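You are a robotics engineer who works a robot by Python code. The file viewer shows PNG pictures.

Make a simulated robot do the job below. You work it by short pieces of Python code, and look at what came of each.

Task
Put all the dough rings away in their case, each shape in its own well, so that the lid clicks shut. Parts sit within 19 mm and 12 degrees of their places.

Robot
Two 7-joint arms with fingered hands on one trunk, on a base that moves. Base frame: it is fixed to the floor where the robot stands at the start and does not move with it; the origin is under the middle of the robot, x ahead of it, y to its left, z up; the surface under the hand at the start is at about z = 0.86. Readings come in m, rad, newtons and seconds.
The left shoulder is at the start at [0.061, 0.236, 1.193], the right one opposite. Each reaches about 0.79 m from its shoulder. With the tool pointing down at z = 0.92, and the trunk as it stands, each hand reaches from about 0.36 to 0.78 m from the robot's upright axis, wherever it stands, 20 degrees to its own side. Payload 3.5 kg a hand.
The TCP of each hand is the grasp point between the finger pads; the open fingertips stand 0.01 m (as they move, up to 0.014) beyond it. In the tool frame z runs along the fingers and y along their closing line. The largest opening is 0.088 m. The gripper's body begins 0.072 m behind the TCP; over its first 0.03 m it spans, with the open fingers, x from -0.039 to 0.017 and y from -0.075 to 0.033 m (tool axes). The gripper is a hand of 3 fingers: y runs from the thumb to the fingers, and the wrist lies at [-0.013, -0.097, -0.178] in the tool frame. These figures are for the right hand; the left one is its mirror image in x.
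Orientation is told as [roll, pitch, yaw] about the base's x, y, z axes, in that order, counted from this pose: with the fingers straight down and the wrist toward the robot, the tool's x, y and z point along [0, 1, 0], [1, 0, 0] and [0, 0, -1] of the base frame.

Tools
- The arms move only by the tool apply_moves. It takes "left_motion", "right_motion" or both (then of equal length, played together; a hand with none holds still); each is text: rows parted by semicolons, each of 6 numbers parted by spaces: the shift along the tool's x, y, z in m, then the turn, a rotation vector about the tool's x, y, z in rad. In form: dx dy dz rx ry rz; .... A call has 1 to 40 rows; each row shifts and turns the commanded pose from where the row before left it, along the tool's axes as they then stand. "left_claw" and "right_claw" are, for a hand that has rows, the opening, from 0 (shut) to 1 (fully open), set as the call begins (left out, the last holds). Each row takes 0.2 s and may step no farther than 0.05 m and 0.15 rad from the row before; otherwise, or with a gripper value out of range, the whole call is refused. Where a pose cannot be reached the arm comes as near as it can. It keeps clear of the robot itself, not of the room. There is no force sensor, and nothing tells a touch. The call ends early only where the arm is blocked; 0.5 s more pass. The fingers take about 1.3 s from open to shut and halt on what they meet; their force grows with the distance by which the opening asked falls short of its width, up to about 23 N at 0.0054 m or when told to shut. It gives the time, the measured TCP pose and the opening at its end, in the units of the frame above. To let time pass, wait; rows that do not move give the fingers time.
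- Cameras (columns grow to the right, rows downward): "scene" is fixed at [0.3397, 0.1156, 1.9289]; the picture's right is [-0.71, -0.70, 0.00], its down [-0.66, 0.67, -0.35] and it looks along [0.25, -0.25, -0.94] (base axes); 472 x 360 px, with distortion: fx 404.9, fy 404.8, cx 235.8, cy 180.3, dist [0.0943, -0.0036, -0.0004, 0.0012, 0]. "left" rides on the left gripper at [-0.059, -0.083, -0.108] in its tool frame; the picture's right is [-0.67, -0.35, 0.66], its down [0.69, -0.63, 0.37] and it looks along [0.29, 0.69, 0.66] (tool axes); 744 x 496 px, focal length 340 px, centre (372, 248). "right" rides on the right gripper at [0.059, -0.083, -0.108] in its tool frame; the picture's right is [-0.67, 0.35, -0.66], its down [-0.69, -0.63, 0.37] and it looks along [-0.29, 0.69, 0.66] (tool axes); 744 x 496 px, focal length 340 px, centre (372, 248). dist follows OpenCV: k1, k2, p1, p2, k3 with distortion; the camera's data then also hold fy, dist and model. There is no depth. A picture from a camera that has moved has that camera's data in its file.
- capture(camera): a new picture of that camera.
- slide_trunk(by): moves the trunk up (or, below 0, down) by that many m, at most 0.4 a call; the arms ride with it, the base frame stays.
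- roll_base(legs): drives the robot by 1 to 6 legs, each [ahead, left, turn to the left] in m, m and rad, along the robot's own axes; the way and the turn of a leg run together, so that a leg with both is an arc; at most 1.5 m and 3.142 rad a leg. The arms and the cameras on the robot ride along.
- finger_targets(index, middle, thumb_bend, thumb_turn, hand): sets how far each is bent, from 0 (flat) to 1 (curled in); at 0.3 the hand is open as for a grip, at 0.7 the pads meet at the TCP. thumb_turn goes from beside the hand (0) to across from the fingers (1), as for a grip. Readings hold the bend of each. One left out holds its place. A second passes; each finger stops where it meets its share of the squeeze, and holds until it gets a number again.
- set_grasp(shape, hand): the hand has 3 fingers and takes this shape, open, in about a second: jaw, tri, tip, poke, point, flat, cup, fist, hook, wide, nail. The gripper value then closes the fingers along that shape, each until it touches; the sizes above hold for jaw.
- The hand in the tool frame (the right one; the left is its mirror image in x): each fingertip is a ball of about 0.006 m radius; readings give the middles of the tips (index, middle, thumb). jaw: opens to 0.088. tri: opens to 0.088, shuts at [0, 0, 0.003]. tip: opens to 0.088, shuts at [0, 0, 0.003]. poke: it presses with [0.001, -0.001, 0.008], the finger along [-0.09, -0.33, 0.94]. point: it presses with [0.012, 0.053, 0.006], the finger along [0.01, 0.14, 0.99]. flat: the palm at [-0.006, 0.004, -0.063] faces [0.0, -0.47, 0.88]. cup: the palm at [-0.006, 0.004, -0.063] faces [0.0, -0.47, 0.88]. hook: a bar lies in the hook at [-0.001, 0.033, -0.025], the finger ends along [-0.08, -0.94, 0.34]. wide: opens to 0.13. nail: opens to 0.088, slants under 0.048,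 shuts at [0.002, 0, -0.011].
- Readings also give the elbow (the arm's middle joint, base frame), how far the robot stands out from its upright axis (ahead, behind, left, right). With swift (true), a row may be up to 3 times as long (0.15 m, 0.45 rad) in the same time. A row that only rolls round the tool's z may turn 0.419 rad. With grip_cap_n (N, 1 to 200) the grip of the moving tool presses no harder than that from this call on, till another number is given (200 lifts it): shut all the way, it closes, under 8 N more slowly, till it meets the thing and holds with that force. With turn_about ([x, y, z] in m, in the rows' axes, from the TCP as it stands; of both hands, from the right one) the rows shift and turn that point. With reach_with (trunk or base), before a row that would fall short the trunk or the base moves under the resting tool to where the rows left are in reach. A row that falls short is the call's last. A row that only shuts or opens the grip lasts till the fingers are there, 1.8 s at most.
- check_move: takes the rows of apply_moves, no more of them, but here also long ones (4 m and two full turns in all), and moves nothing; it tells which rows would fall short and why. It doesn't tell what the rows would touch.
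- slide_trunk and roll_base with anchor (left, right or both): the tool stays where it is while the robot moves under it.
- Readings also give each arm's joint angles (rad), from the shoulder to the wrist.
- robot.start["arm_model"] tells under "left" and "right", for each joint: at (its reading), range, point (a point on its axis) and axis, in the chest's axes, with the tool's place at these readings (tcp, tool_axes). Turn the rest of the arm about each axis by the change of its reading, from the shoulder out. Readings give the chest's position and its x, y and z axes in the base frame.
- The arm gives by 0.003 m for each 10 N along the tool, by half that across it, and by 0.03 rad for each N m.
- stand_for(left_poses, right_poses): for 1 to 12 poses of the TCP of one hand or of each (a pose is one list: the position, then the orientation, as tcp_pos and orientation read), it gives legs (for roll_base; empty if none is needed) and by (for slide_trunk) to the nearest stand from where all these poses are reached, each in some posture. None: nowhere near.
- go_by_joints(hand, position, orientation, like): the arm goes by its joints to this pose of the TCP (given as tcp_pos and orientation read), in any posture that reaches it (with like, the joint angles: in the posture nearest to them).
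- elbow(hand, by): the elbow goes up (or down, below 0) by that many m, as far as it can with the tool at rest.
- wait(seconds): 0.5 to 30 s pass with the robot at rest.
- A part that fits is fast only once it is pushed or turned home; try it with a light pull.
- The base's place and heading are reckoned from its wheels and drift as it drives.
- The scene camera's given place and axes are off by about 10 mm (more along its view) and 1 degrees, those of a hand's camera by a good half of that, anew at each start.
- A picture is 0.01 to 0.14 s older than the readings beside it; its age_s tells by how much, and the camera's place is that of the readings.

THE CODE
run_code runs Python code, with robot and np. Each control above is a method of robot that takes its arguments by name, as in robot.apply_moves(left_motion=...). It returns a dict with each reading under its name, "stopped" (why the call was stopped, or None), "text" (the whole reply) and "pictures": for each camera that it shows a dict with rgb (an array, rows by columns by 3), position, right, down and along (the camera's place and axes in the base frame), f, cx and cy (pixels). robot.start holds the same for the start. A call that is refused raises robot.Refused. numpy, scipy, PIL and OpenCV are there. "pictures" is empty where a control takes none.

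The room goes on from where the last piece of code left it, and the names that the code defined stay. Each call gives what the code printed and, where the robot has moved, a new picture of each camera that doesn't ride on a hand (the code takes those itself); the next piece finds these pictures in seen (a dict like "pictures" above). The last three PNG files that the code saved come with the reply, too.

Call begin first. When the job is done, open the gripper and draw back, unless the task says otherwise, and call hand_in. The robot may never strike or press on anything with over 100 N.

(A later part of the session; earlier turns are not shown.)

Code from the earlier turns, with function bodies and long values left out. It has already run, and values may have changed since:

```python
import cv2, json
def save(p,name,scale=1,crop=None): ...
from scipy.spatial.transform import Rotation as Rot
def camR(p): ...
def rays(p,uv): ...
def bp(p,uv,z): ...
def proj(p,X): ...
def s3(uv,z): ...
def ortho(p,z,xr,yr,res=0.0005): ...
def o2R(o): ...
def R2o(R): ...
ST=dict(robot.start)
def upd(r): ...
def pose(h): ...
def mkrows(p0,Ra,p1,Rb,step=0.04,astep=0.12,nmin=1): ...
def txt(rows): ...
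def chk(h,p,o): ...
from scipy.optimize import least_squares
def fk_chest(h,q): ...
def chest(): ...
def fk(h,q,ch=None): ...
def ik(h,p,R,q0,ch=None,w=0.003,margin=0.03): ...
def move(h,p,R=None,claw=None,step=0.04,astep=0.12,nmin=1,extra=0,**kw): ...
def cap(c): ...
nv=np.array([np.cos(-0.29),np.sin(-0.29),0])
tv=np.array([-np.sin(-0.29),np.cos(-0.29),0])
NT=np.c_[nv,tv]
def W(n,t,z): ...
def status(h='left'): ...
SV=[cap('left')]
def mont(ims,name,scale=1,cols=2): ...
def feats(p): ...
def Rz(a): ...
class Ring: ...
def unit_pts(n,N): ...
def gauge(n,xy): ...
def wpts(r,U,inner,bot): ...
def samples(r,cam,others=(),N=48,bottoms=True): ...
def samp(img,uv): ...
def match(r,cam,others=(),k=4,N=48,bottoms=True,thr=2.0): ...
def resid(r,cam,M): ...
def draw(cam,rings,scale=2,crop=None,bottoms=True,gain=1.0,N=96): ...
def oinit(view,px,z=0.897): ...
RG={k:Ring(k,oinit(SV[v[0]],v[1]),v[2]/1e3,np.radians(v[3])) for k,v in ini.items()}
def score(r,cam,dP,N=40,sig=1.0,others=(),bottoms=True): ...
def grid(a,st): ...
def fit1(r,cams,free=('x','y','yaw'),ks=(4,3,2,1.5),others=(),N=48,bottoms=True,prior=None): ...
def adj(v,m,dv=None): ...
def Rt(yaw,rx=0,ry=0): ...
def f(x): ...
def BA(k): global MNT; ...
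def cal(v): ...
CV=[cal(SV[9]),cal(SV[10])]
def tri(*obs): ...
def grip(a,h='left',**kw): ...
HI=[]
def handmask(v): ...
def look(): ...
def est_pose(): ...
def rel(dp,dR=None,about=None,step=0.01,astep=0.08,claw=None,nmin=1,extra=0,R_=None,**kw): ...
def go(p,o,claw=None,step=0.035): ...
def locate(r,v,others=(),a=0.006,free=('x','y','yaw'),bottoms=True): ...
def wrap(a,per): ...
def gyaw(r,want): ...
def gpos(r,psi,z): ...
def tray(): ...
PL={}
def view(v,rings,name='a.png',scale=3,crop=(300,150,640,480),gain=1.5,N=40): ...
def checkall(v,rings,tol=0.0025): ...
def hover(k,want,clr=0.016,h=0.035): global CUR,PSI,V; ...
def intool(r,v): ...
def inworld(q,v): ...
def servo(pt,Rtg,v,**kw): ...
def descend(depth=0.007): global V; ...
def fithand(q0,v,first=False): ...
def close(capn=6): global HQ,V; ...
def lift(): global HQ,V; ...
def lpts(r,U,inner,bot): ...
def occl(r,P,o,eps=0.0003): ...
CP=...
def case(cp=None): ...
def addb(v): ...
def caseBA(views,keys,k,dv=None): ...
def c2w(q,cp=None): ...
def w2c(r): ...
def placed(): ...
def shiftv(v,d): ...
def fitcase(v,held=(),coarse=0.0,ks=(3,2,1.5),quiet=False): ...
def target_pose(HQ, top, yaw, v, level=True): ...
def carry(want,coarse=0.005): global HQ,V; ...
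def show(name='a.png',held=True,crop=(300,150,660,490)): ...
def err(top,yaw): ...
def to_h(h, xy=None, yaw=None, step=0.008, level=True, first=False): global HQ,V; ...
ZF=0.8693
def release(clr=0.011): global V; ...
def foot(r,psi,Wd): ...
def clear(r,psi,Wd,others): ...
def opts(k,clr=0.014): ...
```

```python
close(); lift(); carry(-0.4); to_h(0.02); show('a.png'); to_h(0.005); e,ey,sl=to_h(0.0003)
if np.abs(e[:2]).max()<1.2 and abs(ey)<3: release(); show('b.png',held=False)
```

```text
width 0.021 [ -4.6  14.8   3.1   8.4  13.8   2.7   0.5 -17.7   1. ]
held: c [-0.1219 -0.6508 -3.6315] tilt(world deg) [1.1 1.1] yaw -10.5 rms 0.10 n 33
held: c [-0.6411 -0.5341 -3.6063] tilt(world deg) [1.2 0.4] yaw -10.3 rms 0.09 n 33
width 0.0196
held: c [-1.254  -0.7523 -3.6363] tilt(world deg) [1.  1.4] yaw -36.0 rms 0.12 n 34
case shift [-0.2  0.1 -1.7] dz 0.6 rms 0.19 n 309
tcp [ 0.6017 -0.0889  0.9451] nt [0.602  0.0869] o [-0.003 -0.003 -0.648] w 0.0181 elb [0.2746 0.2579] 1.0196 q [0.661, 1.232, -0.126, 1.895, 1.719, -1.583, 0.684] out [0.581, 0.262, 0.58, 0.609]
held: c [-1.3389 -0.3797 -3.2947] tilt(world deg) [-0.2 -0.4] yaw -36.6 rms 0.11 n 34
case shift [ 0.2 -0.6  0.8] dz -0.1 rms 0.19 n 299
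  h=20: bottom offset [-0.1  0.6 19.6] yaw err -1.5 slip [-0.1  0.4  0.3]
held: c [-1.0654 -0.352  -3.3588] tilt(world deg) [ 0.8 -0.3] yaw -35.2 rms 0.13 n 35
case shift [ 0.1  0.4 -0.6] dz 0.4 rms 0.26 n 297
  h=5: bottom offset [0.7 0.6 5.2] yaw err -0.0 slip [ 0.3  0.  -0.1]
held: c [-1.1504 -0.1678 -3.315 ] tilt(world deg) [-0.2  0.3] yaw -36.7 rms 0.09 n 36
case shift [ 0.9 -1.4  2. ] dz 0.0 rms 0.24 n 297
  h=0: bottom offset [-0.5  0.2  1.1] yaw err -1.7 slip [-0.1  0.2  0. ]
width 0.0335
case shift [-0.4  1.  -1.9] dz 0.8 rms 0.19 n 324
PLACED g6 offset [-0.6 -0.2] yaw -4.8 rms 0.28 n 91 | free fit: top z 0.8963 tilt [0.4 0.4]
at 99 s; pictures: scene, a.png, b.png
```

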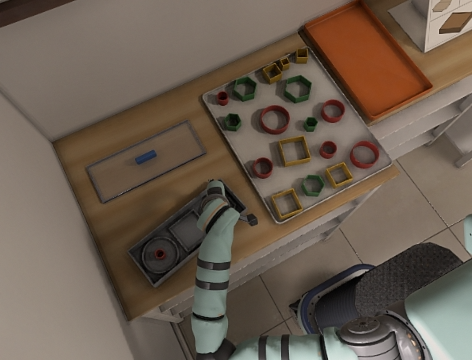

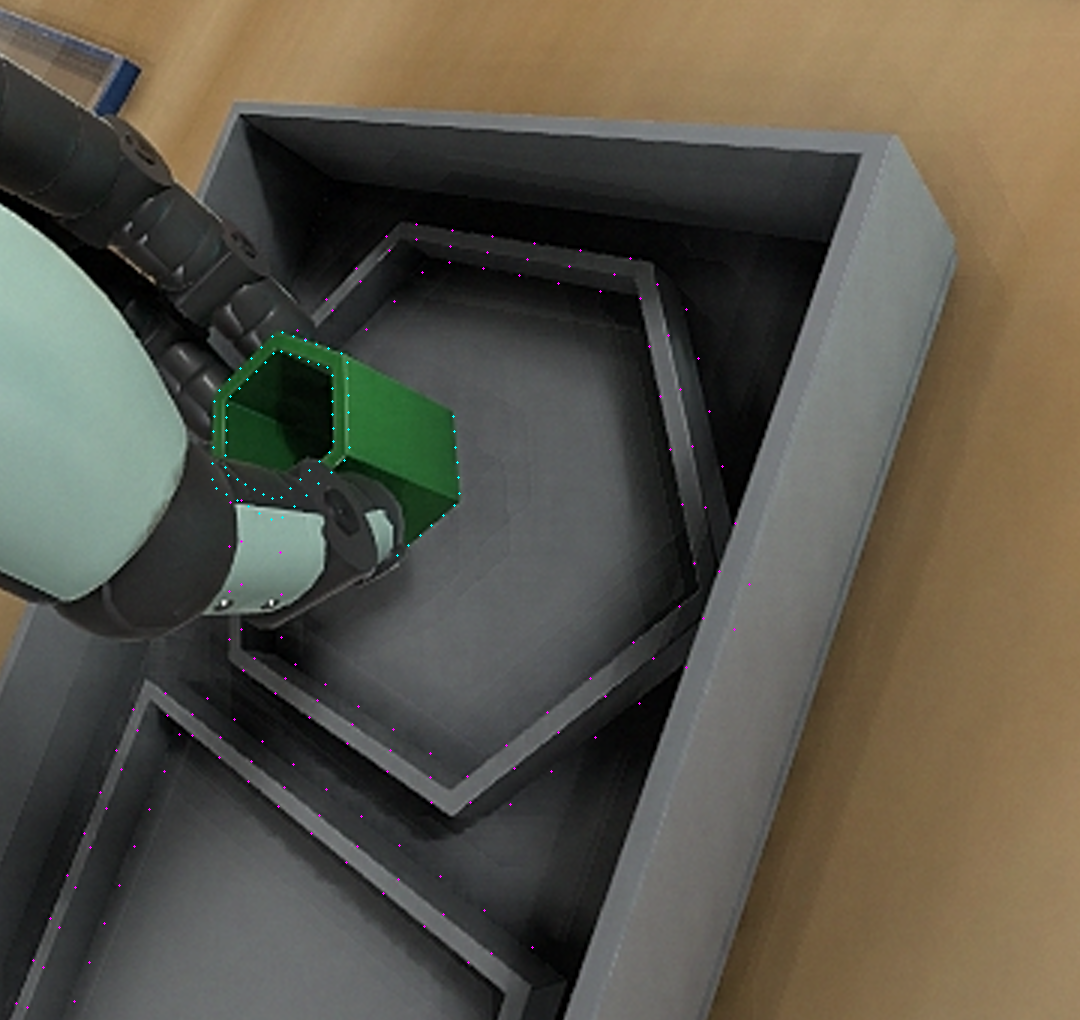

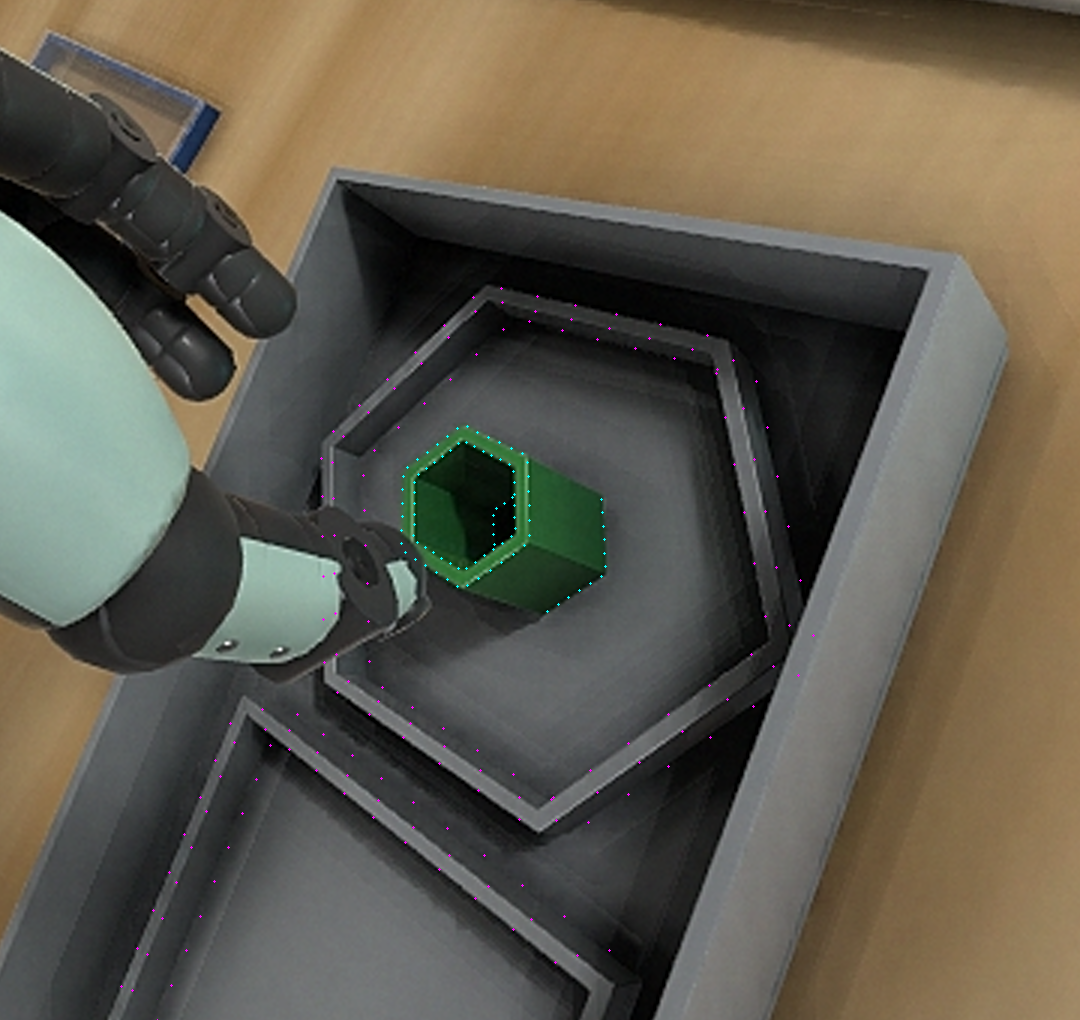

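```python
def outline(r):
    if r.n==0: a=np.linspace(0,2*np.pi,48,endpoint=False); rad=r.D/2
    else: a=(np.arange(r.n)+.5)*2*np.pi/r.n; rad=r.D/2/np.cos(np.pi/r.n)
    return r.c[:2]+np.c_[np.cos(a+r.yaw),np.sin(a+r.yaw)]*rad
def gap(outer,inner):
    l=(outline(inner)-outer.c[:2])@Rz(outer.yaw)[:2,:2]; return (outer.D/2-outer.w-gauge(outer.n,l)).min()
def inner_of(k):
    n=k[0]+str(int(k[1])+1); return c2w(PL[n]) if n in PL else None
def gaps():
    r=inworld(HQ,V); r.c=r.c-r.H*r.R[:,2]; i=inner_of(CUR)
    return (gap(r,i)*1e3 if i else 9), gap(case()[CUR[0]],r)*1e3
def aim():
    w=case()[CUR[0]]; i=inner_of(CUR)
    if i is None: return np.zeros(2),0
    return 0.5*(i.c-w.c)[:2], (0.35*wrap(i.yaw-w.yaw,2*np.pi/w.n) if w.n else 0)
def over(h=0.032):
    xy,dy=aim()
    for it in range(4):
        to_h(h,xy,dy,step=0.012); g=gaps(); print('  gaps %.1f %.1f'%g)
        if g[0]>1.3 and g[1]>0.6: return True
    return False
def down():
    xy,dy=aim()
    for h in (0.021,0.013,0.005,0.0):
        if h==0.013 and CUR[1]!='1': continue
        f=1 if h>0.015 else 0.5 if CUR[1]!='1' else 0.3
        e,ey,sl=to_h(h,xy*f,dy*f,step=0.005); g=gaps(); print('  gaps %.1f %.1f'%g)
        tl=np.degrees(np.linalg.norm(inworld(HQ,V).R[:2,2]))
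        if np.linalg.norm(sl)>1.6 or abs(e[2]-h*1e3)>2.2 or tl>3: print('PROBLEM'); return False
    return True
def pick(k,want,clr=0.016,depth=0.007):
    hover(k,want,clr); print('clearance',clear(RG[k],PSI,RG[k].D+clr,tray())); descend(depth); close(); lift()
pick('g5',-0.8); carry(-0.6); ok=over(); show('a.png')
if ok: ok=down(); show('b.png')
```

```text
moved by [0.2872 0.7799 0.    ] g5 c=[ 0.588  -0.4566  0.893 ] yaw=14.3 D=34.0 H=27.0 w=2.50 tilt=[0. 0.] rms 0.28 n 79 []
tcp [ 0.5878 -0.4565  0.9282] nt [ 0.6938 -0.2694] o [-0.001 -0.005 -0.8  ] w 0.0485 elb [0.4516 0.0086] 1.0178 q [1.391, 0.422, -0.747, 1.37, 1.293, -1.618, 0.983] out [0.684, 0.262, 0.334, 0.61]
clearance (np.float64(0.01770686543945165), 'y1')
offset before descent [0.1565 0.0431] 0.24809631567858306 75
in tool [ 0.5255  0.755  -2.7137] 0.39748317853902415 55
width 0.0292 [ -5.1  20.6   3.1   9.8  20.5   4.1  -0.5 -22.4   3.4]
held: c [ 0.186  -0.5564 -3.2129] tilt(world deg) [-0.1 -1.6] yaw 16.2 rms 0.24 n 50
held: c [-0.2197 -0.7385 -3.7555] tilt(world deg) [ 0.4 -1.4] yaw 15.8 rms 0.27 n 51
width 0.0296
held: c [-0.2456 -1.8941 -3.9167] tilt(world deg) [ 0.5 -1.1] yaw 25.8 rms 0.19 n 55
case shift [-1.1  0.8  2. ] dz 0.7 rms 0.20 n 305
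tcp [ 0.603  -0.0905  0.9449] nt [0.6037 0.0857] o [ 0.    -0.002 -0.642] w 0.0282 elb [0.2774 0.257 ] 1.0201 q [0.672, 1.232, -0.131, 1.899, 1.716, -1.588, 0.695] out [0.586, 0.262, 0.58, 0.609]
held: c [-0.1849 -1.6084 -3.6281] tilt(world deg) [ 0.3 -0.5] yaw 22.8 rms 0.21 n 49
case shift [ 0.9 -0.2 -2. ] dz 0.8 rms 0.19 n 296
  h=32: bottom offset [-2.6 -0.5 32.8] yaw err -2.1 slip [0.1 0.3 0.3]
  gaps 0.2 19.2
held: c [-0.1698 -1.6024 -3.6451] tilt(world deg) [-0.1 -0. ] yaw 23.2 rms 0.21 n 44
case shift [-0.1  0.   0.7] dz 0.6 rms 0.20 n 290
  h=32: bottom offset [-0.7  0.1 31.3] yaw err -1.7 slip [ 0.  0. -0.]
  gaps 1.8 21.2
held: c [ 0.351  -1.0732 -2.6645] tilt(world deg) [-0.9  2.1] yaw 21.1 rms 0.31 n 35
case shift [ 0.5 -0.4  0.2] dz 0.5 rms 0.22 n 294
  h=21: bottom offset [ 0.8 -0.8 19.9] yaw err -3.8 slip [0.5 0.5 1. ]
  gaps 0.9 20.4
held: c [-0.305  -1.1329 -3.0171] tilt(world deg) [ 0.9 -1.4] yaw 26.2 rms 0.21 n 53
case shift [-0.8  0.1 -1. ] dz 0.3 rms 0.22 n 294
  h=5: bottom offset [-0.8 -0.2  5.7] yaw err 1.3 slip [-0.7 -0.1 -0.4]
  gaps 1.6 21.1
held: c [-0.3328 -1.066  -2.923 ] tilt(world deg) [-0.2  0. ] yaw 24.0 rms 0.25 n 49
case shift [ 0.5 -1.  -0.9] dz 0.7 rms 0.29 n 284
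  h=0: bottom offset [-0.3  0.1  0.5] yaw err -0.8 slip [-0.   0.1  0.1]
  gaps 1.6 21.7
at 116 s; pictures: scene, a.png, b.png
```

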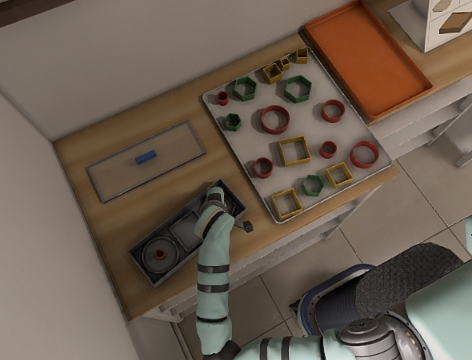

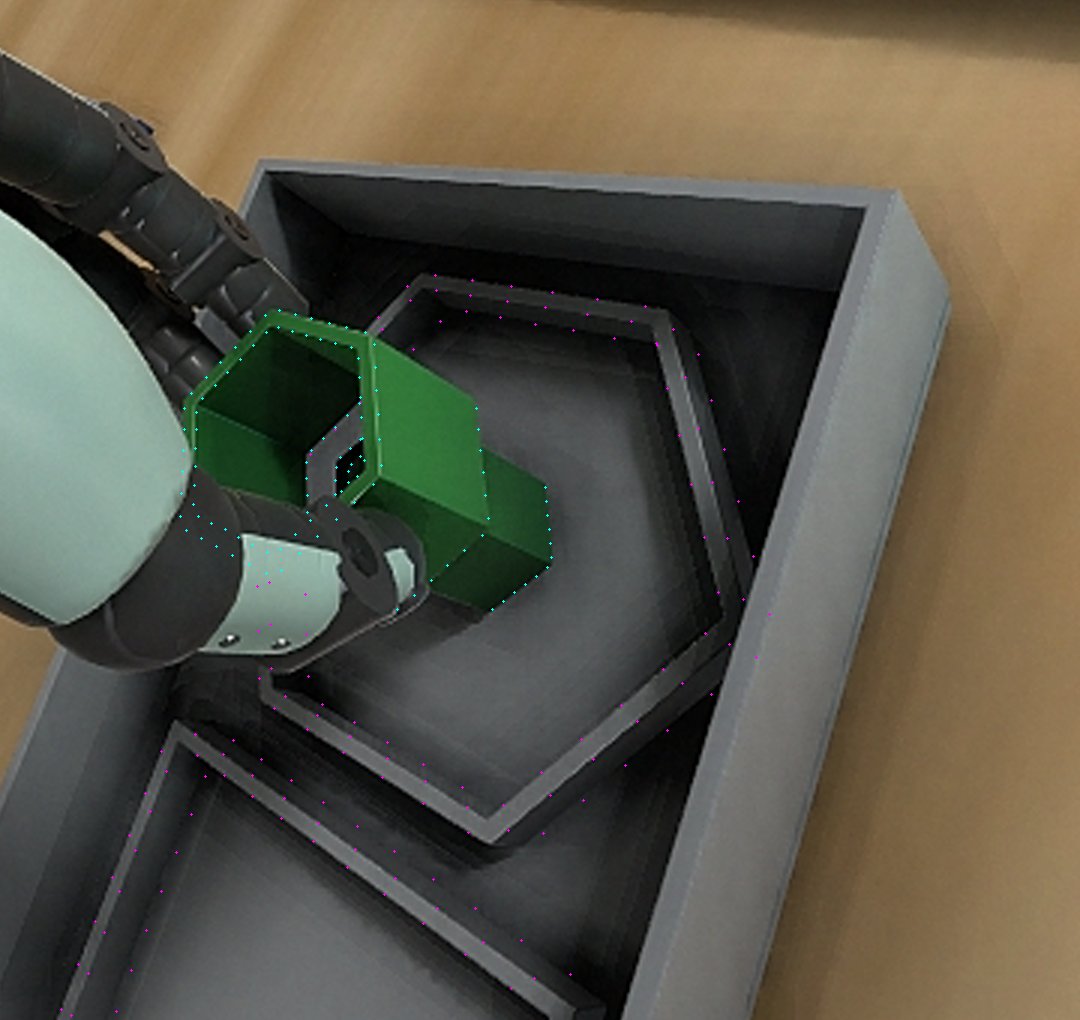

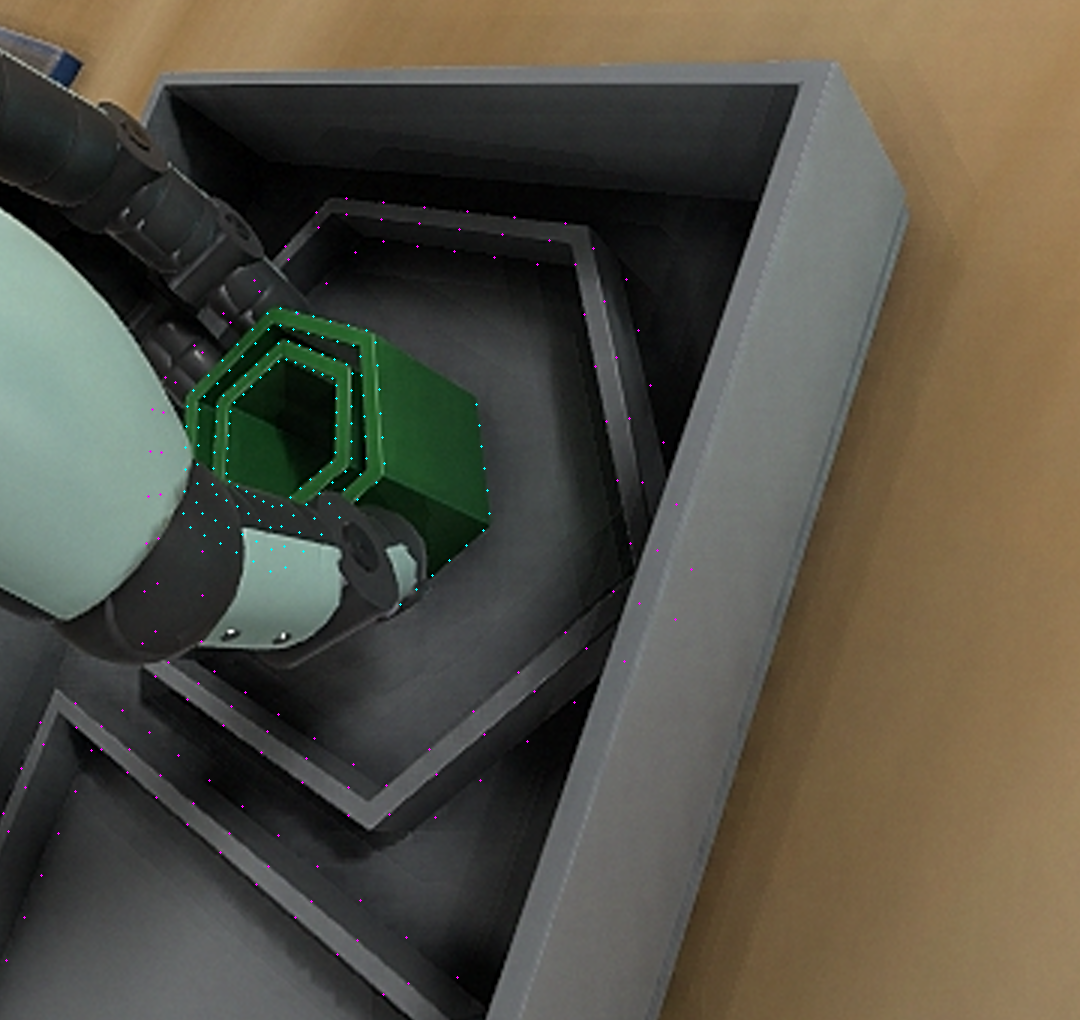

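```python
def fithand(q0,v,first=False):
    r=inworld(q0,v)
    r=fit1(r,[v],('x','y','z','tx','ty','yaw'),ks=(6,4,3,2,1.5) if first else (2.5,2,1.5),N=96,others=placed()+[case()['b']],prior={'z':0.5,'tx':0.05,'ty':0.05} if first else {'z':0.8,'tx':0.5,'ty':0.5,'yaw':0.2})
    q=intool(r,v); q.info='held c %s tilt %s yaw %.1f rms %.2f n %d'%((q.c*1e3).round(1),np.degrees(r.R[:2,2]).round(1),np.degrees(r.yaw),r.rms,r.n_)
    if first: print(q.info)
    if r.n_<15: raise Exception('ring not seen in hand')
    return q
def to_h(h,xy=None,yaw=None,step=0.008,level=None,first=False):
    global V,HQ
    if level is None: level=h>0.028
    w=case()[CUR[0]]; d=np.zeros(2) if xy is None else np.array(xy); dy=yaw or 0
    p,R=target_pose(HQ,[w.c[0]+d[0],w.c[1]+d[1],ZF+0.027+h],w.yaw+dy,V,level); servo(p,R,V,step=step)
    V=look(); old=HQ; HQ=fithand(HQ,V); V=fitcase(V,[inworld(HQ,V)],quiet=True); w=case()[CUR[0]]
    e,ey=err(w.c,w.yaw); slip=(HQ.c-old.c)*1e3; print('  h=%.0f: off'%(h*1e3),e.round(1),'yaw %.1f'%ey,'slip',slip.round(1),HQ.info,end=''); return e,ey,slip
def refit(col,v):
    ks=sorted(k for k in PL if k[0]==col); w=case()[col]; s=''
    for k in ks:
        oth=[case()['b']]+placed(); r=c2w(PL[k]); q=fit1(r,[v],('x','y','yaw'),ks=(3,2,1.5),others=oth,N=72)
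        if q.n_>30 and q.rms<0.5: PL[k]=w2c(q)
        s+=' %s(%.1f,%.1f,%.1f°|%.2f,%d)'%(k,*((q.c-w.c)[:2]*1e3),np.degrees(wrap(q.yaw-w.yaw,2*np.pi/q.n)) if q.n else 0,q.rms,q.n_)
    print('state',s)
def release(clr=0.011,up=0.06):
    global V
    r=inworld(HQ,V); D=r.D
    grip(min(1,(D+clr)/0.0875)); print('width',ST['left_width'])
    rel([0,0,0.018],step=0.009); rel([0,0,up-0.018],step=0.03)
    V=look(); r.R=Rz(r.yaw); r.c[2]=ZF+0.027; PL[CUR]=w2c(r); V=fitcase(V,quiet=True)
    oth=[case()['b']]+placed()
    q=locate(c2w(PL[CUR]),V,oth,a=0.002); q6=fit1(q,[V],('x','y','z','tx','ty','yaw'),ks=(3,2,1.5),others=oth,N=72)
    PL[CUR]=w2c(q); print('PLACED',CUR,'top z %.4f tilt'%q6.c[2],np.degrees(q6.R[:2,2]).round(1),q6.n_); refit(CUR[0],V)
def place(want,clr=0.011):
    carry(want); ok=over()
    if ok: ok=down()
    if ok: release(clr); show('b.png',held=False)
    else: show('b.png'); print('NOT PLACED')
    return ok
release(); show('a.png',held=False)
pick('g4',0.14); place(-0.6)
```

```text
width 0.0448
PLACED g5 top z 0.8968 tilt [ 0.  -0.1] 139
state  g5(-0.4,-0.0,-1.5°|0.23,139) g6(-0.6,-0.3,-5.2°|0.23,128)
moved by [0.9178 0.5214 0.    ] g4 c=[ 0.7564 -0.3022  0.893 ] yaw=8.2 D=44.0 H=27.0 w=2.50 tilt=[0. 0.] rms 0.21 n 93 []
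tcp [ 0.7558 -0.3059  0.9284] nt [ 0.8117 -0.077 ] o [-0.001 -0.002  0.143] w 0.0629 elb [0.4576 0.0189] 1.0594 q [1.503, 0.48, -0.723, 0.836, 1.052, -1.682, 1.466] out [0.796, 0.262, 0.344, 0.61]
clearance (np.float64(0.02762135749527736), 'r6')
offset before descent [-1.1326 -0.3909] 0.2921835206919518 80
in tool [ 1.8599  0.3276 -3.8401] 0.20765491716320644 58
width 0.0403 [ -5.7  22.2   3.2   9.   20.9   3.1   0.3 -32.9   2.1]
held c [ 0.8 -5.4 -5. ] tilt [0.  0.2] yaw 9.9 rms 0.13 n 99
held c [ 0.7 -5.2 -4.6] tilt [-0.5  0.9] yaw 10.5 rms 0.18 n 86
width 0.0384
case shift [-0.1 -1.  -0.3] dz -0.5 rms 0.19 n 305
tcp [ 0.603  -0.0935  0.9472] nt [0.6046 0.0828] o [ 0.005  0.001 -0.649] w 0.0384 elb [0.2778 0.255 ] 1.022 q [0.686, 1.229, -0.145, 1.892, 1.716, -1.593, 0.695] out [0.588, 0.262, 0.579, 0.609]
  h=32: off [-0.5  0.1 33.1] yaw -0.4 slip [-0.  -0.2 -0.2] held c [ 0.6 -5.3 -5. ] tilt [0.4 0.4] yaw -35.5 rms 0.20 n 81  gaps 2.2 16.6
  h=21: off [-2.  -1.2 21.3] yaw -0.4 slip [-0.  -0.  -0.1] held c [ 0.6 -5.3 -5.1] tilt [0.4 0.3] yaw -35.5 rms 0.25 n 53  gaps 0.4 14.8
  h=5: off [-0.2 -0.5  4.7] yaw 0.1 slip [0.  0.1 0.2] held c [ 0.6 -5.2 -4.8] tilt [ 0.4 -0.3] yaw -35.1 rms 0.21 n 69  gaps 1.8 16.7
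  h=0: off [ 0.1 -0.1  0.1] yaw -0.8 slip [0.  0.2 0.1] held c [ 0.6 -5.  -4.7] tilt [0.3 0. ] yaw -35.9 rms 0.25 n 77  gaps 1.9 16.8
width 0.0562
PLACED g4 top z 0.8968 tilt [ 0.1 -0.1] 135
state  g4(0.1,0.1,-1.1°|0.18,135) g5(-0.4,-0.0,-1.4°|0.29,114) g6(-0.6,-0.3,-5.1°|0.25,134)
at 138 s; pictures: scene, a.png, b.png
```

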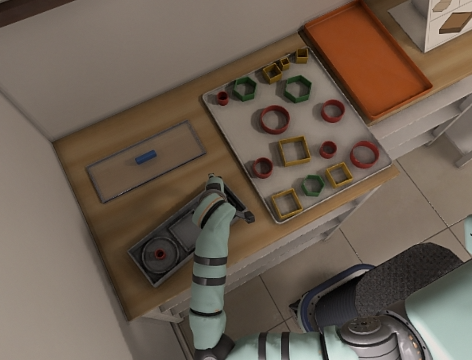

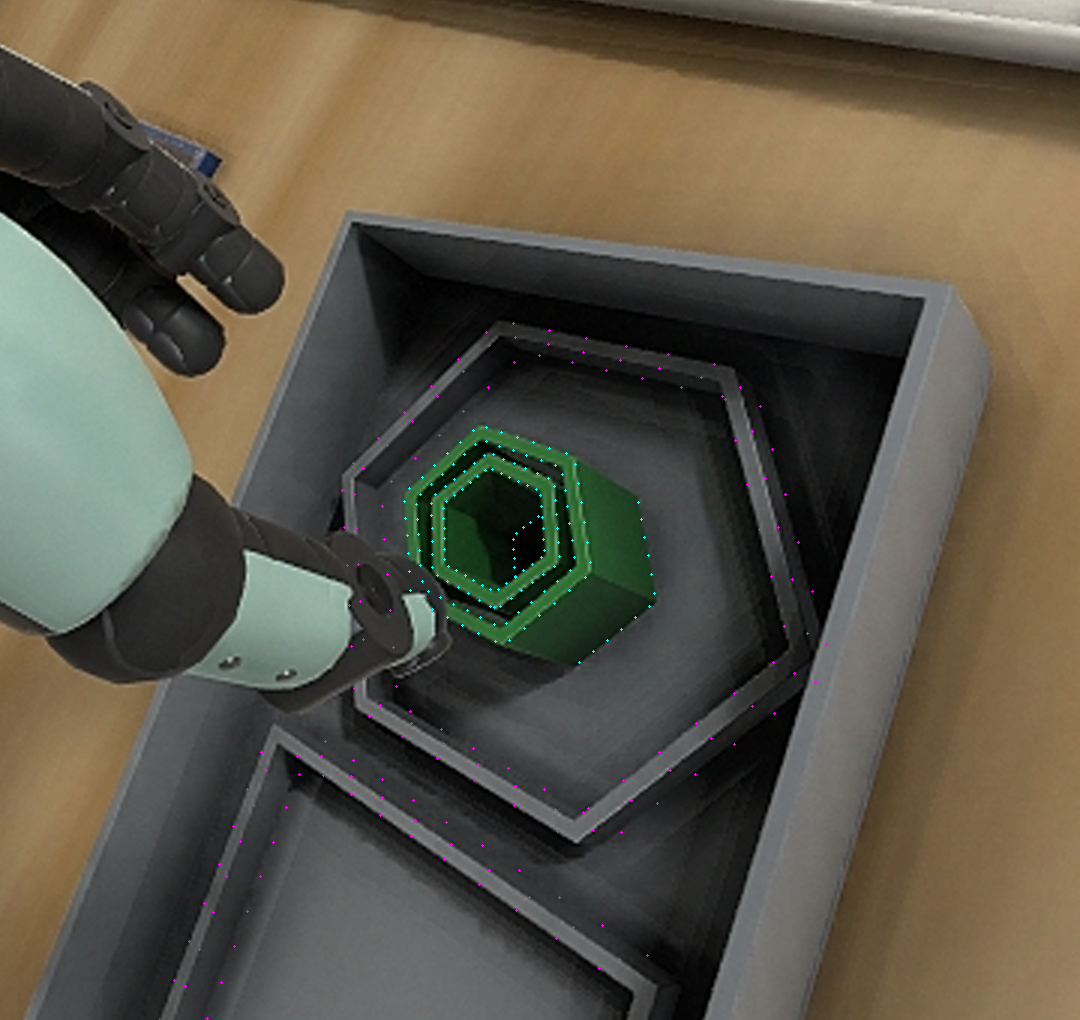

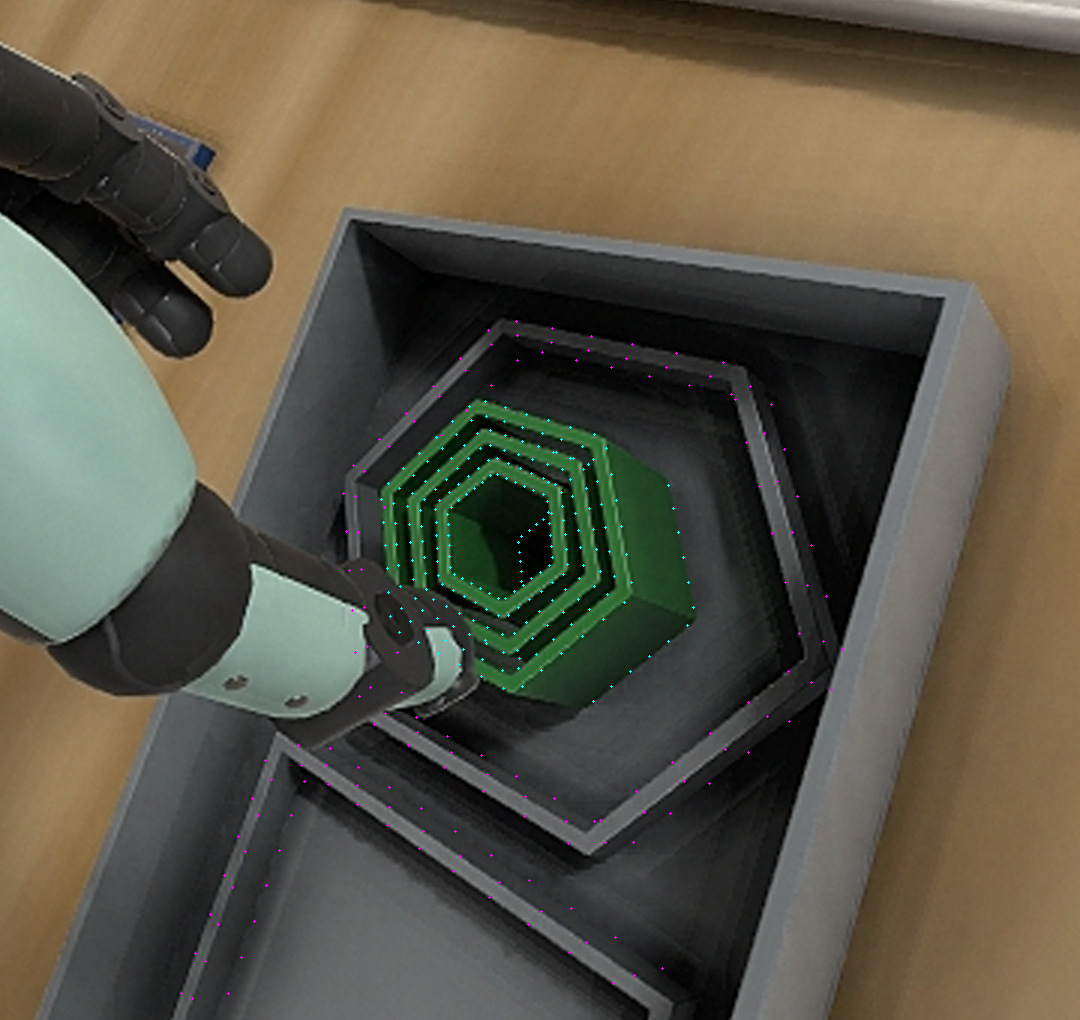

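```python
def incase():
    global V
    V=look(); V=fitcase(V,quiet=True); p,R=V['T']; return Rz(CP['yaw']).T@(p-[CP['x'],CP['y'],0])*1e3, R2o(R)*1e3
a,o=incase(); print(a,o)
for d,st,ex in [(-0.008,0.005,0),(-0.008,0.005,0),(-0.008,0.005,0),(0.024,0.008,0),(-0.008,0.002,2),(-0.008,0.002,2),(-0.008,0.002,2),(0.024,0.008,0)]:
    t0=ST['time']; rel([0,0,d],step=st,extra=ex); b,o=incase(); t1=ST['time']; upd(robot.wait(seconds=0.6)); c,o2=incase()
    print('%.3f'%d,'dt %.1f'%(t1-t0),(b-a-[0,0,d*1e3]).round(1),o.round(0),'after wait',(c-b).round(1),(o2-o).round(0),ST['left_elbow']); a=c
```

```text
[   4.4649 -102.223   950.7962] [  12.5599    5.1688 -666.8514]
-0.008 dt 0.7 [-0.   0.3 -1. ] [  12.    3. -667.] after wait [-0.  -0.1  0.2] [ 0. -0.  0.] [0.3399, 0.1611, 1.0203]
-0.008 dt 0.9 [ 0.2 -1.1 -0.1] [  13.    4. -666.] after wait [0.2 0.2 0.4] [-0. -0.  0.] [0.3367, 0.1613, 1.0137]
-0.008 dt 0.6 [-0.2  0.1  0. ] [  13.    4. -666.] after wait [-0.  -0.1  0.2] [-0. -0. -0.] [0.3349, 0.1599, 1.0089]
0.024 dt 1.1 [0.3 1.1 0. ] [  14.    2. -667.] after wait [-0.  -0.  -0.4] [-1.  0. -1.] [0.3402, 0.1628, 1.0272]
-0.008 dt 1.5 [-0.4 -0.6  0.7] [  13.    3. -668.] after wait [0.  0.  0.1] [ 0. -0. -0.] [0.3405, 0.1628, 1.0225]
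-0.008 dt 1.5 [-0.1  0.1 -0.3] [  14.    3. -668.] after wait [0.  0.1 0.1] [0. 0. 0.] [0.339, 0.165, 1.0149]
-0.008 dt 1.5 [0.1 0.3 0.1] [  13.    3. -667.] after wait [-0.  -0.1  0.1] [-0.  0. -0.] [0.3345, 0.1616, 1.0107]
0.024 dt 1.1 [ 0.6 -0.7 -0.4] [  13.    2. -667.] after wait [ 0.   0.  -0.3] [-1.  1.  0.] [0.3436, 0.1603, 1.0219]
at 152 s; pictures: scene
```

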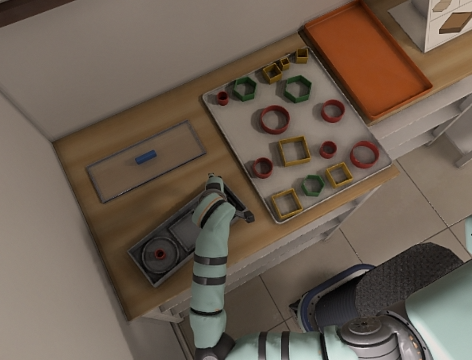

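```python
def servo(pt,Rtg,v,**kw):
    p,R=v['T']; kw.setdefault('extra',1); return rel(pt-p,Rtg@R.T,R_=R,**kw)
def over():
    xy,dy=aim(); to_h(0.034,xy,dy,step=0.008); print('  gaps %.1f %.1f'%gaps())
    for it in range(4):
        to_h(0.030,xy,dy,step=0.002); g=gaps(); print('  gaps %.1f %.1f'%g)
        if g[0]>1.4 and g[1]>0.6: return True
    return False
def down():
    xy,dy=aim(); big=CUR[1]=='1'
    for h in ((0.023,0.0125,0.006,0.0) if big else (0.023,0.005,0.0)):
        f=1 if h>0.015 else 0.5 if not big else 0.2
        for it in range(3):
            e,ey,sl=to_h(h,xy*f,dy*f,step=0.002 if h>0.02 or h<0.004 or (big and h<0.01) else 0.004); g=gaps(); print('  gaps %.1f %.1f'%g)
            tl=np.degrees(np.linalg.norm(inworld(HQ,V).R[:2,2]))
            if np.linalg.norm(sl)>1.6 or abs(e[2]-h*1e3)>2.2 or tl>3: print('PROBLEM'); return False
            if not(big and h==0.0125) or g[1]>1.1: break
    return True
def release(clr=0.010,up=0.06):
    global V
    r=inworld(HQ,V); D=r.D; cy=HQ.c[1]; R=V['T'][1]
    grip(min(1,(D+clr+abs(cy)*1.2)/0.0875)); print('width',ST['left_width'],'cy',cy)
    if abs(cy)>0.0015: rel(R[:,1]*cy*0.8,step=0.002)
    rel([0,0,0.018],step=0.006); rel([0,0,up-0.018],step=0.03)
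    V=look(); r.R=Rz(r.yaw); r.c[2]=ZF+0.027; PL[CUR]=w2c(r); V=fitcase(V,quiet=True)
    oth=[case()['b']]+placed()
    q=locate(c2w(PL[CUR]),V,oth,a=0.002); q6=fit1(q,[V],('x','y','z','tx','ty','yaw'),ks=(3,2,1.5),others=oth,N=72)
    PL[CUR]=w2c(q); print('PLACED',CUR,'top z %.4f tilt'%q6.c[2],np.degrees(q6.R[:2,2]).round(1),q6.n_); refit(CUR[0],V)
def place(want,clr=0.010):
    carry(want); ok=over()
    if ok: ok=down()
    if ok: release(clr); show('b.png',held=False)
    else: show('b.png'); print('NOT PLACED')
    return ok
pick('g3',-0.84); place(-0.6)
```

```text
moved by [ 1.0312 -0.3832  0.    ] g3 c=[ 0.4587 -0.3175  0.893 ] yaw=11.6 D=54.0 H=27.0 w=2.50 tilt=[0. 0.] rms 0.21 n 89 ['y6? d=1.3 n=24/96 rms=0.11']
tcp [ 0.458  -0.3167  0.9262] nt [ 0.5294 -0.1725] o [ 0.     0.    -0.841] w 0.0714 elb [0.3945 0.1531] 1.0009 q [1.117, 0.853, -0.707, 2.244, 1.51, -1.859, 1.41] out [0.521, 0.262, 0.473, 0.61]
clearance (np.float64(0.01995347764957496), 'y3')
offset before descent [-0.0608  0.1348] 0.2137829506090427 77
in tool [ 1.9387  0.4862 -3.8666] 0.22700343421752342 59
width 0.0506 [ -5.3  29.1   4.    8.5  30.    2.6  -0.7 -32.7   3.3]
held c [ 2.  -1.6 -4.2] tilt [ 0.1 -0.2] yaw 11.4 rms 0.24 n 89
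held c [ 1.9 -1.8 -3.9] tilt [-0.1 -0.5] yaw 10.8 rms 0.26 n 94
width 0.0504
case shift [-0.  -0.1 -1. ] dz 0.7 rms 0.20 n 305
tcp [ 0.5987 -0.0913  0.9436] nt [0.5998 0.0837] o [ 0.007  0.001 -0.604] w 0.0489 elb [0.2716 0.2575] 1.0272 q [0.668, 1.257, -0.155, 1.929, 1.686, -1.571, 0.759] out [0.588, 0.262, 0.582, 0.609]
  h=34: off [-0.8  1.6 33.7] yaw -0.9 slip [0.1 0.2 0. ] held c [ 2.2 -2.2 -4.6] tilt [0.3 0.1] yaw 24.1 rms 0.21 n 87  gaps 0.9 10.3
  h=30: off [ 0.4 -1.2 29.3] yaw -0.3 slip [0.  0.1 0.1] held c [ 2.2 -2.1 -4.6] tilt [-0.5  0.1] yaw 24.5 rms 0.24 n 92  gaps 1.0 10.9
  h=30: off [-0.6 -0.  30.1] yaw -0.4 slip [-0.  -0.2 -0.2] held c [ 2.2 -2.2 -4.7] tilt [0.3 0.1] yaw 24.5 rms 0.22 n 92  gaps 1.6 11.5
  h=23: off [ 0.5 -0.4 23. ] yaw -0.9 slip [-0.4  0.2  0. ] held c [ 1.8 -2.  -4.7] tilt [ 0.1 -0.6] yaw 24.0 rms 0.19 n 62  gaps 1.7 11.3
  h=5: off [0.1 0.5 5.5] yaw -0.1 slip [0.  0.2 0.2] held c [ 1.8 -1.9 -4.5] tilt [ 0.3 -1.2] yaw 24.7 rms 0.21 n 72  gaps 1.9 11.6
  h=0: off [-1.2 -0.1  0.3] yaw -0.3 slip [-0.   0.1 -0.1] held c [ 1.8 -1.8 -4.6] tilt [0.4 0.1] yaw 24.6 rms 0.26 n 84  gaps 1.1 11.0
width 0.0672 cy -0.001804551636077903
PLACED g3 top z 0.8970 tilt [ 0.2 -0.1] 132
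state  g3(-0.5,0.2,-0.0°|0.22,135) g4(0.2,0.2,-1.2°|0.25,113) g5(-0.3,0.0,-1.4°|0.24,133) g6(-0.6,-0.2,-4.9°|0.22,144)
at 175 s; pictures: scene, b.png
```

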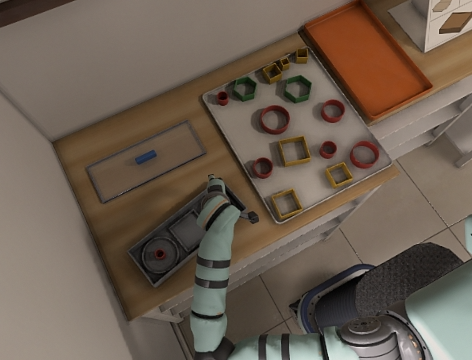

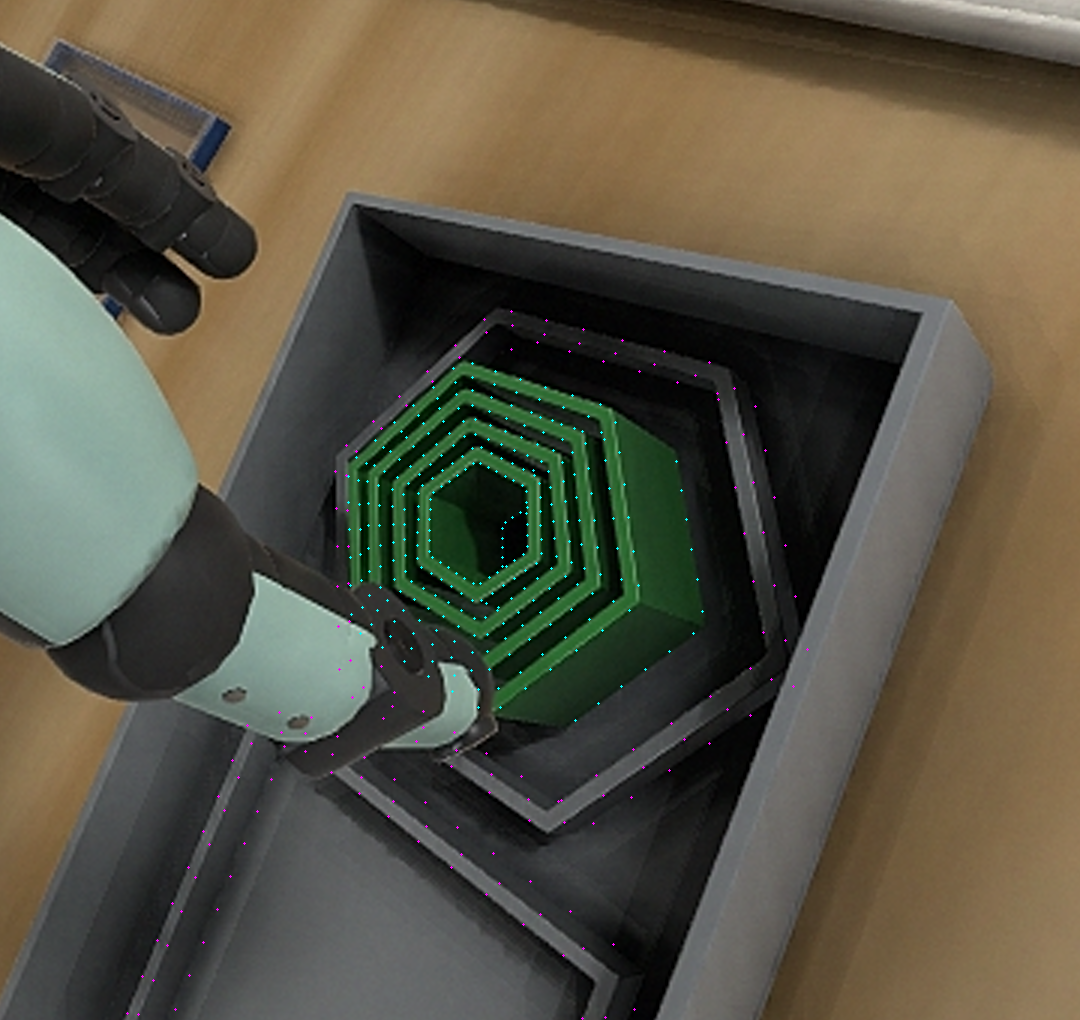

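```python
go(W(0.64,0.0,1.0),[0,0,-0.5]); 
r=upd(robot.elbow(hand='right',by=-0.12)); print(np.array(ST['right_elbow'])@NT,ST['right_elbow'][2],ST['stands out'],np.array(ST['right_tcp_pos'])@NT,ST['right_tcp_pos'][2])
c0,C0=chest(); b0=np.array(ST['robot x, y, heading'][:2]+[0]); print(b0@NT)
for bn,bt in((0.16,-0.46),(0.165,-0.50)):
    ch=(c0-b0+W(bn,bt,0),C0); print(bn,bt)
    for k,r in [(k,RG[k]) for k in('y6','y5','y4','r6','g2')]+list(case().items())[:3]:
        ok=[]
        for yaw in np.arange(-1.0,0.7,0.2):
            q,e=ik('left',np.r_[r.c[:2],0.889],o2R([0,0,yaw]),np.array([1.4,0.6,-0.6,1.5,1.5,-1.9,1.3]),ch)
            ok.append('%.1f'%q[3] if e<0.001 else ' . ')
        print(k,' '.join(ok))
R2=cap('right'); save(R2,'r.png')
```

```text
[ 0.2125 -0.7766] 1.0447 [0.63, 0.262, 0.538, 0.604] [ 0.421  -0.6424] 1.1009
[ 0.0678 -0.2505]
0.16 -0.46
y6  .  0.5 0.7 0.7 0.7 0.7 0.6  .   . 
y5  .  0.4 0.6 0.6 0.6 0.5  .   .   . 
y4 0.5 0.7 0.8 0.9 0.9 0.9 0.8 0.7 0.4
r6  .   .  0.5 0.7 0.8 0.8 0.8 0.7 0.6
g2  .  0.6 0.8 0.9 1.0 1.0 0.9 0.9 0.7
y 1.0 1.1 1.3 1.4 1.5 1.6 1.6 1.7 1.7
g 1.4 1.5 1.6 1.7 1.8 1.9 1.9 1.9 1.9
r  .   .  0.4 0.8 0.9 1.1 1.2 1.3 1.3
0.165 -0.5
y6  .  0.6 0.8 0.8 0.9 0.8 0.7 0.6  . 
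y5  .  0.6 0.7 0.8 0.8 0.7 0.6  .   . 
y4 0.5 0.7 0.9 0.9 1.0 1.0 0.9 0.8 0.6
r6  .   .   .  0.6 0.7 0.8 0.8 0.7 0.6
g2  .  0.6 0.8 0.9 0.9 1.0 0.9 0.9 0.8
y 0.6 0.8 1.0 1.2 1.3 1.4 1.5 1.5 1.6
g 1.3 1.4 1.5 1.6 1.7 1.7 1.8 1.8 1.8
r  .   .   .   .  0.5 0.8 0.9 1.0 1.1
at 178 s; pictures: scene, r.png
```

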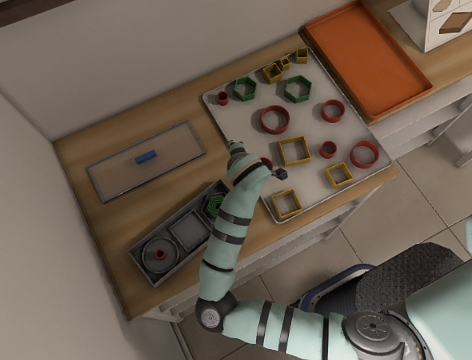

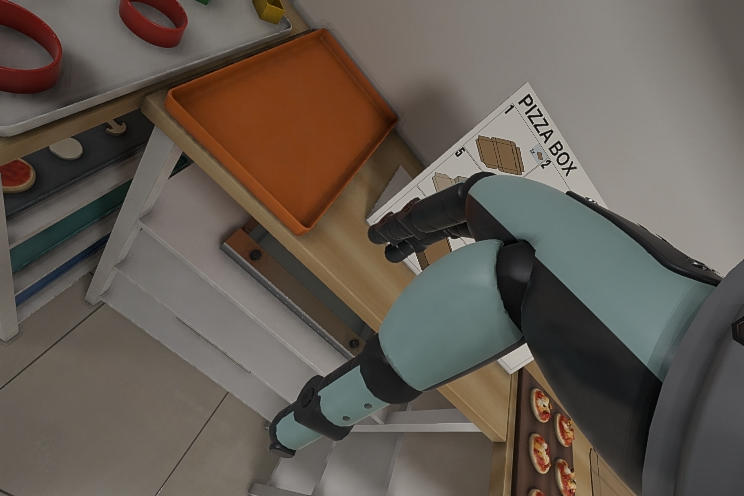

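```python
def relocate_all(v,a=0.012):
    rs=tray(); G=grid(a,0.001); tot=sum(score(r,v,G,sig=1.3,others=rs)[0] for r in rs); d=G[tot.argmax()]
    pr=[]
    for r in rs:
        q=r.copy(); q.c+=d; q=fit1(q,[v],('x','y','yaw'),ks=(4,3,2),others=())
        if q.n_>60 and q.rms<0.4: pr.append((r.c[:2],q.c[:2],r.name))
    A=np.array([p[0] for p in pr]); B=np.array([p[1] for p in pr]); m=A.mean(0)
    def f(x): return ((A-m)@Rz(x[2])[:2,:2].T+m+x[:2]-B).ravel()*1e3
    s=least_squares(lambda x:np.r_[f(x),x[2]/0.02],np.r_[d[:2],0],loss='soft_l1'); x=s.x; print('drift',x*1e3,'res',np.abs(f(x)).max(),[p[2] for p in pr])
    T=lambda c:Rz(x[2])[:2,:2]@(c-m)+m+x[:2]
    for r in RG.values(): r.c[:2]=T(r.c[:2]); r.R=Rz(x[2])@r.R
    CP['x'],CP['y']=T(np.array([CP['x'],CP['y']])); CP['yaw']+=x[2]
r=upd(robot.roll_base(legs=[[0.0,-0.21,0],[0.09,0,0]])); print(ST['robot x, y, heading'],np.array(ST['robot x, y, heading'][:2]+[0])@NT); status()
go(W(0.76,-0.20,1.0),[0,0,-0.4],claw=0.45); V=look(); relocate_all(V); print(checkall(V,tray())); view(V,tray(),scale=2,crop=(250,0,744,496))
```

```text
[0.0247, -0.4921, -0.294] [ 0.1644 -0.4645]
tcp [ 0.6351 -0.4169  0.9999] nt [ 0.7278 -0.2179] o [-0.003 -0.003 -0.505] w 0.0668 elb [ 0.4494 -0.006 ] 1.0551 q [1.091, 1.119, -0.428, 1.876, 1.679, -1.815, 1.155] out [0.63, 0.263, 0.539, 0.604]
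drift [-1.3914 -8.626  -4.6754] res 0.2053274192183041 ['r1', 'g1', 'y4', 'y6', 'y5']
[]
at 181 s; pictures: scene, a.png
```

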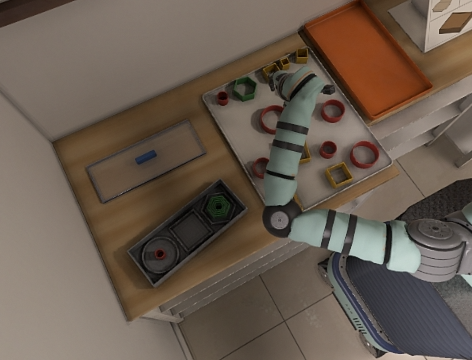

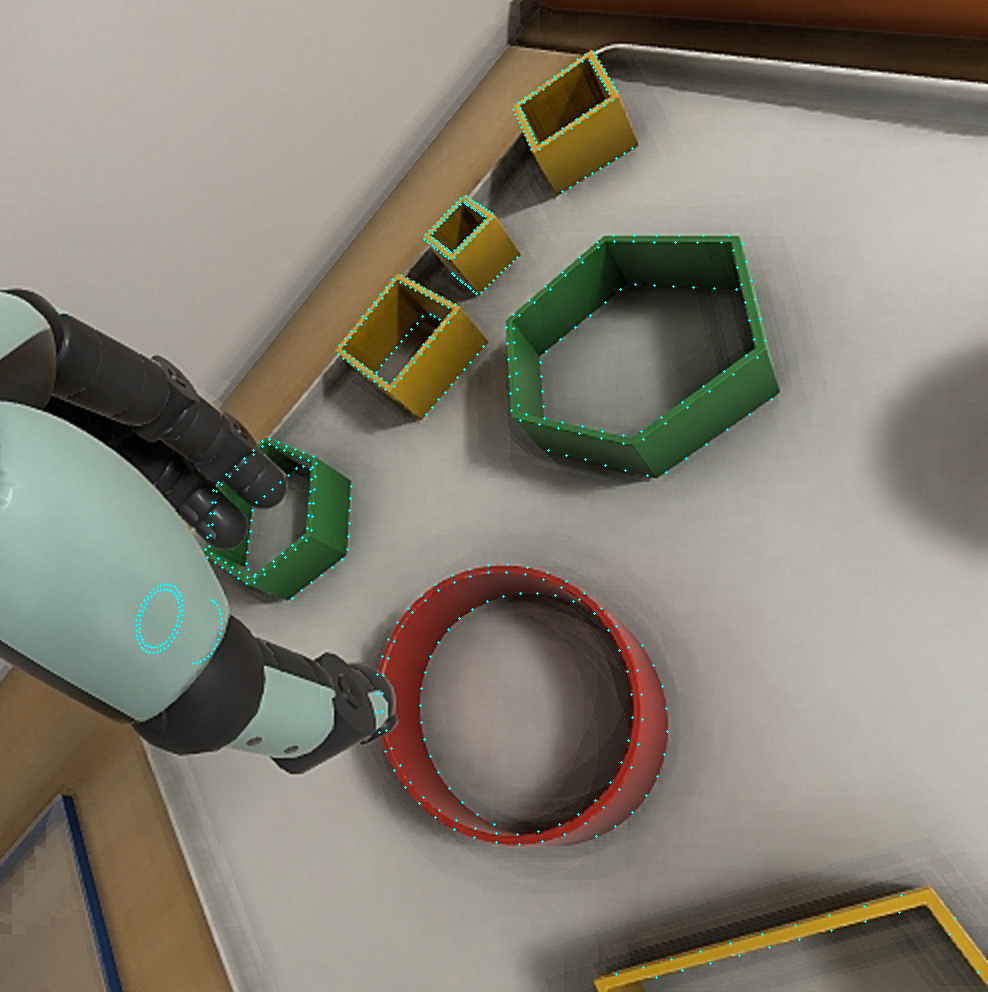

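```python
import PIL.ImageDraw as ID
def prof(v,z,n0,n1,ts):
    ns=np.linspace(n0,n1,20); P=np.array([[W(n,t,z) for t in ts] for n in ns]); uv=proj(v,P.reshape(-1,3)).reshape(len(ns),len(ts),2)
    return samp(v['rgb'].astype(float).mean(2),uv).mean(0)
a=cal(SV[7]); b=CV[2]; c=cal(SV[6])
def o2(v,z):
    ns=np.arange(0.96,0.76,-0.0003); ts=np.arange(0.0,-0.09,-0.0003); T,N=np.meshgrid(ts,ns); P=N[...,None]*nv+T[...,None]*tv+[0,0,z]
    uv=proj(v,P.reshape(-1,3)).astype(np.float32); im=cv2.remap(v['rgb'],uv[:,0].reshape(T.shape),uv[:,1].reshape(T.shape),cv2.INTER_CUBIC); im=np.clip(im*1.6,0,255).astype(np.uint8); im[:,::50]=(255,0,0); return im
save(np.hstack([o2(v,0.876) for v in (a,cal(SV[8]),b,cal(HI[0]))]),'o.png')
for v in (a,cal(SV[8]),b,cal(HI[0])): print(v['position']@NT,v['position'][2])
```

```text
[ 0.6688 -0.1649] 1.0988757861228544
[ 0.6159 -0.1663] 1.1065645428180841
[0.5131 0.0721] 1.135586381931479
[0.6111 0.0097] 1.1367098914604656
at 181 s; pictures: o.png
```

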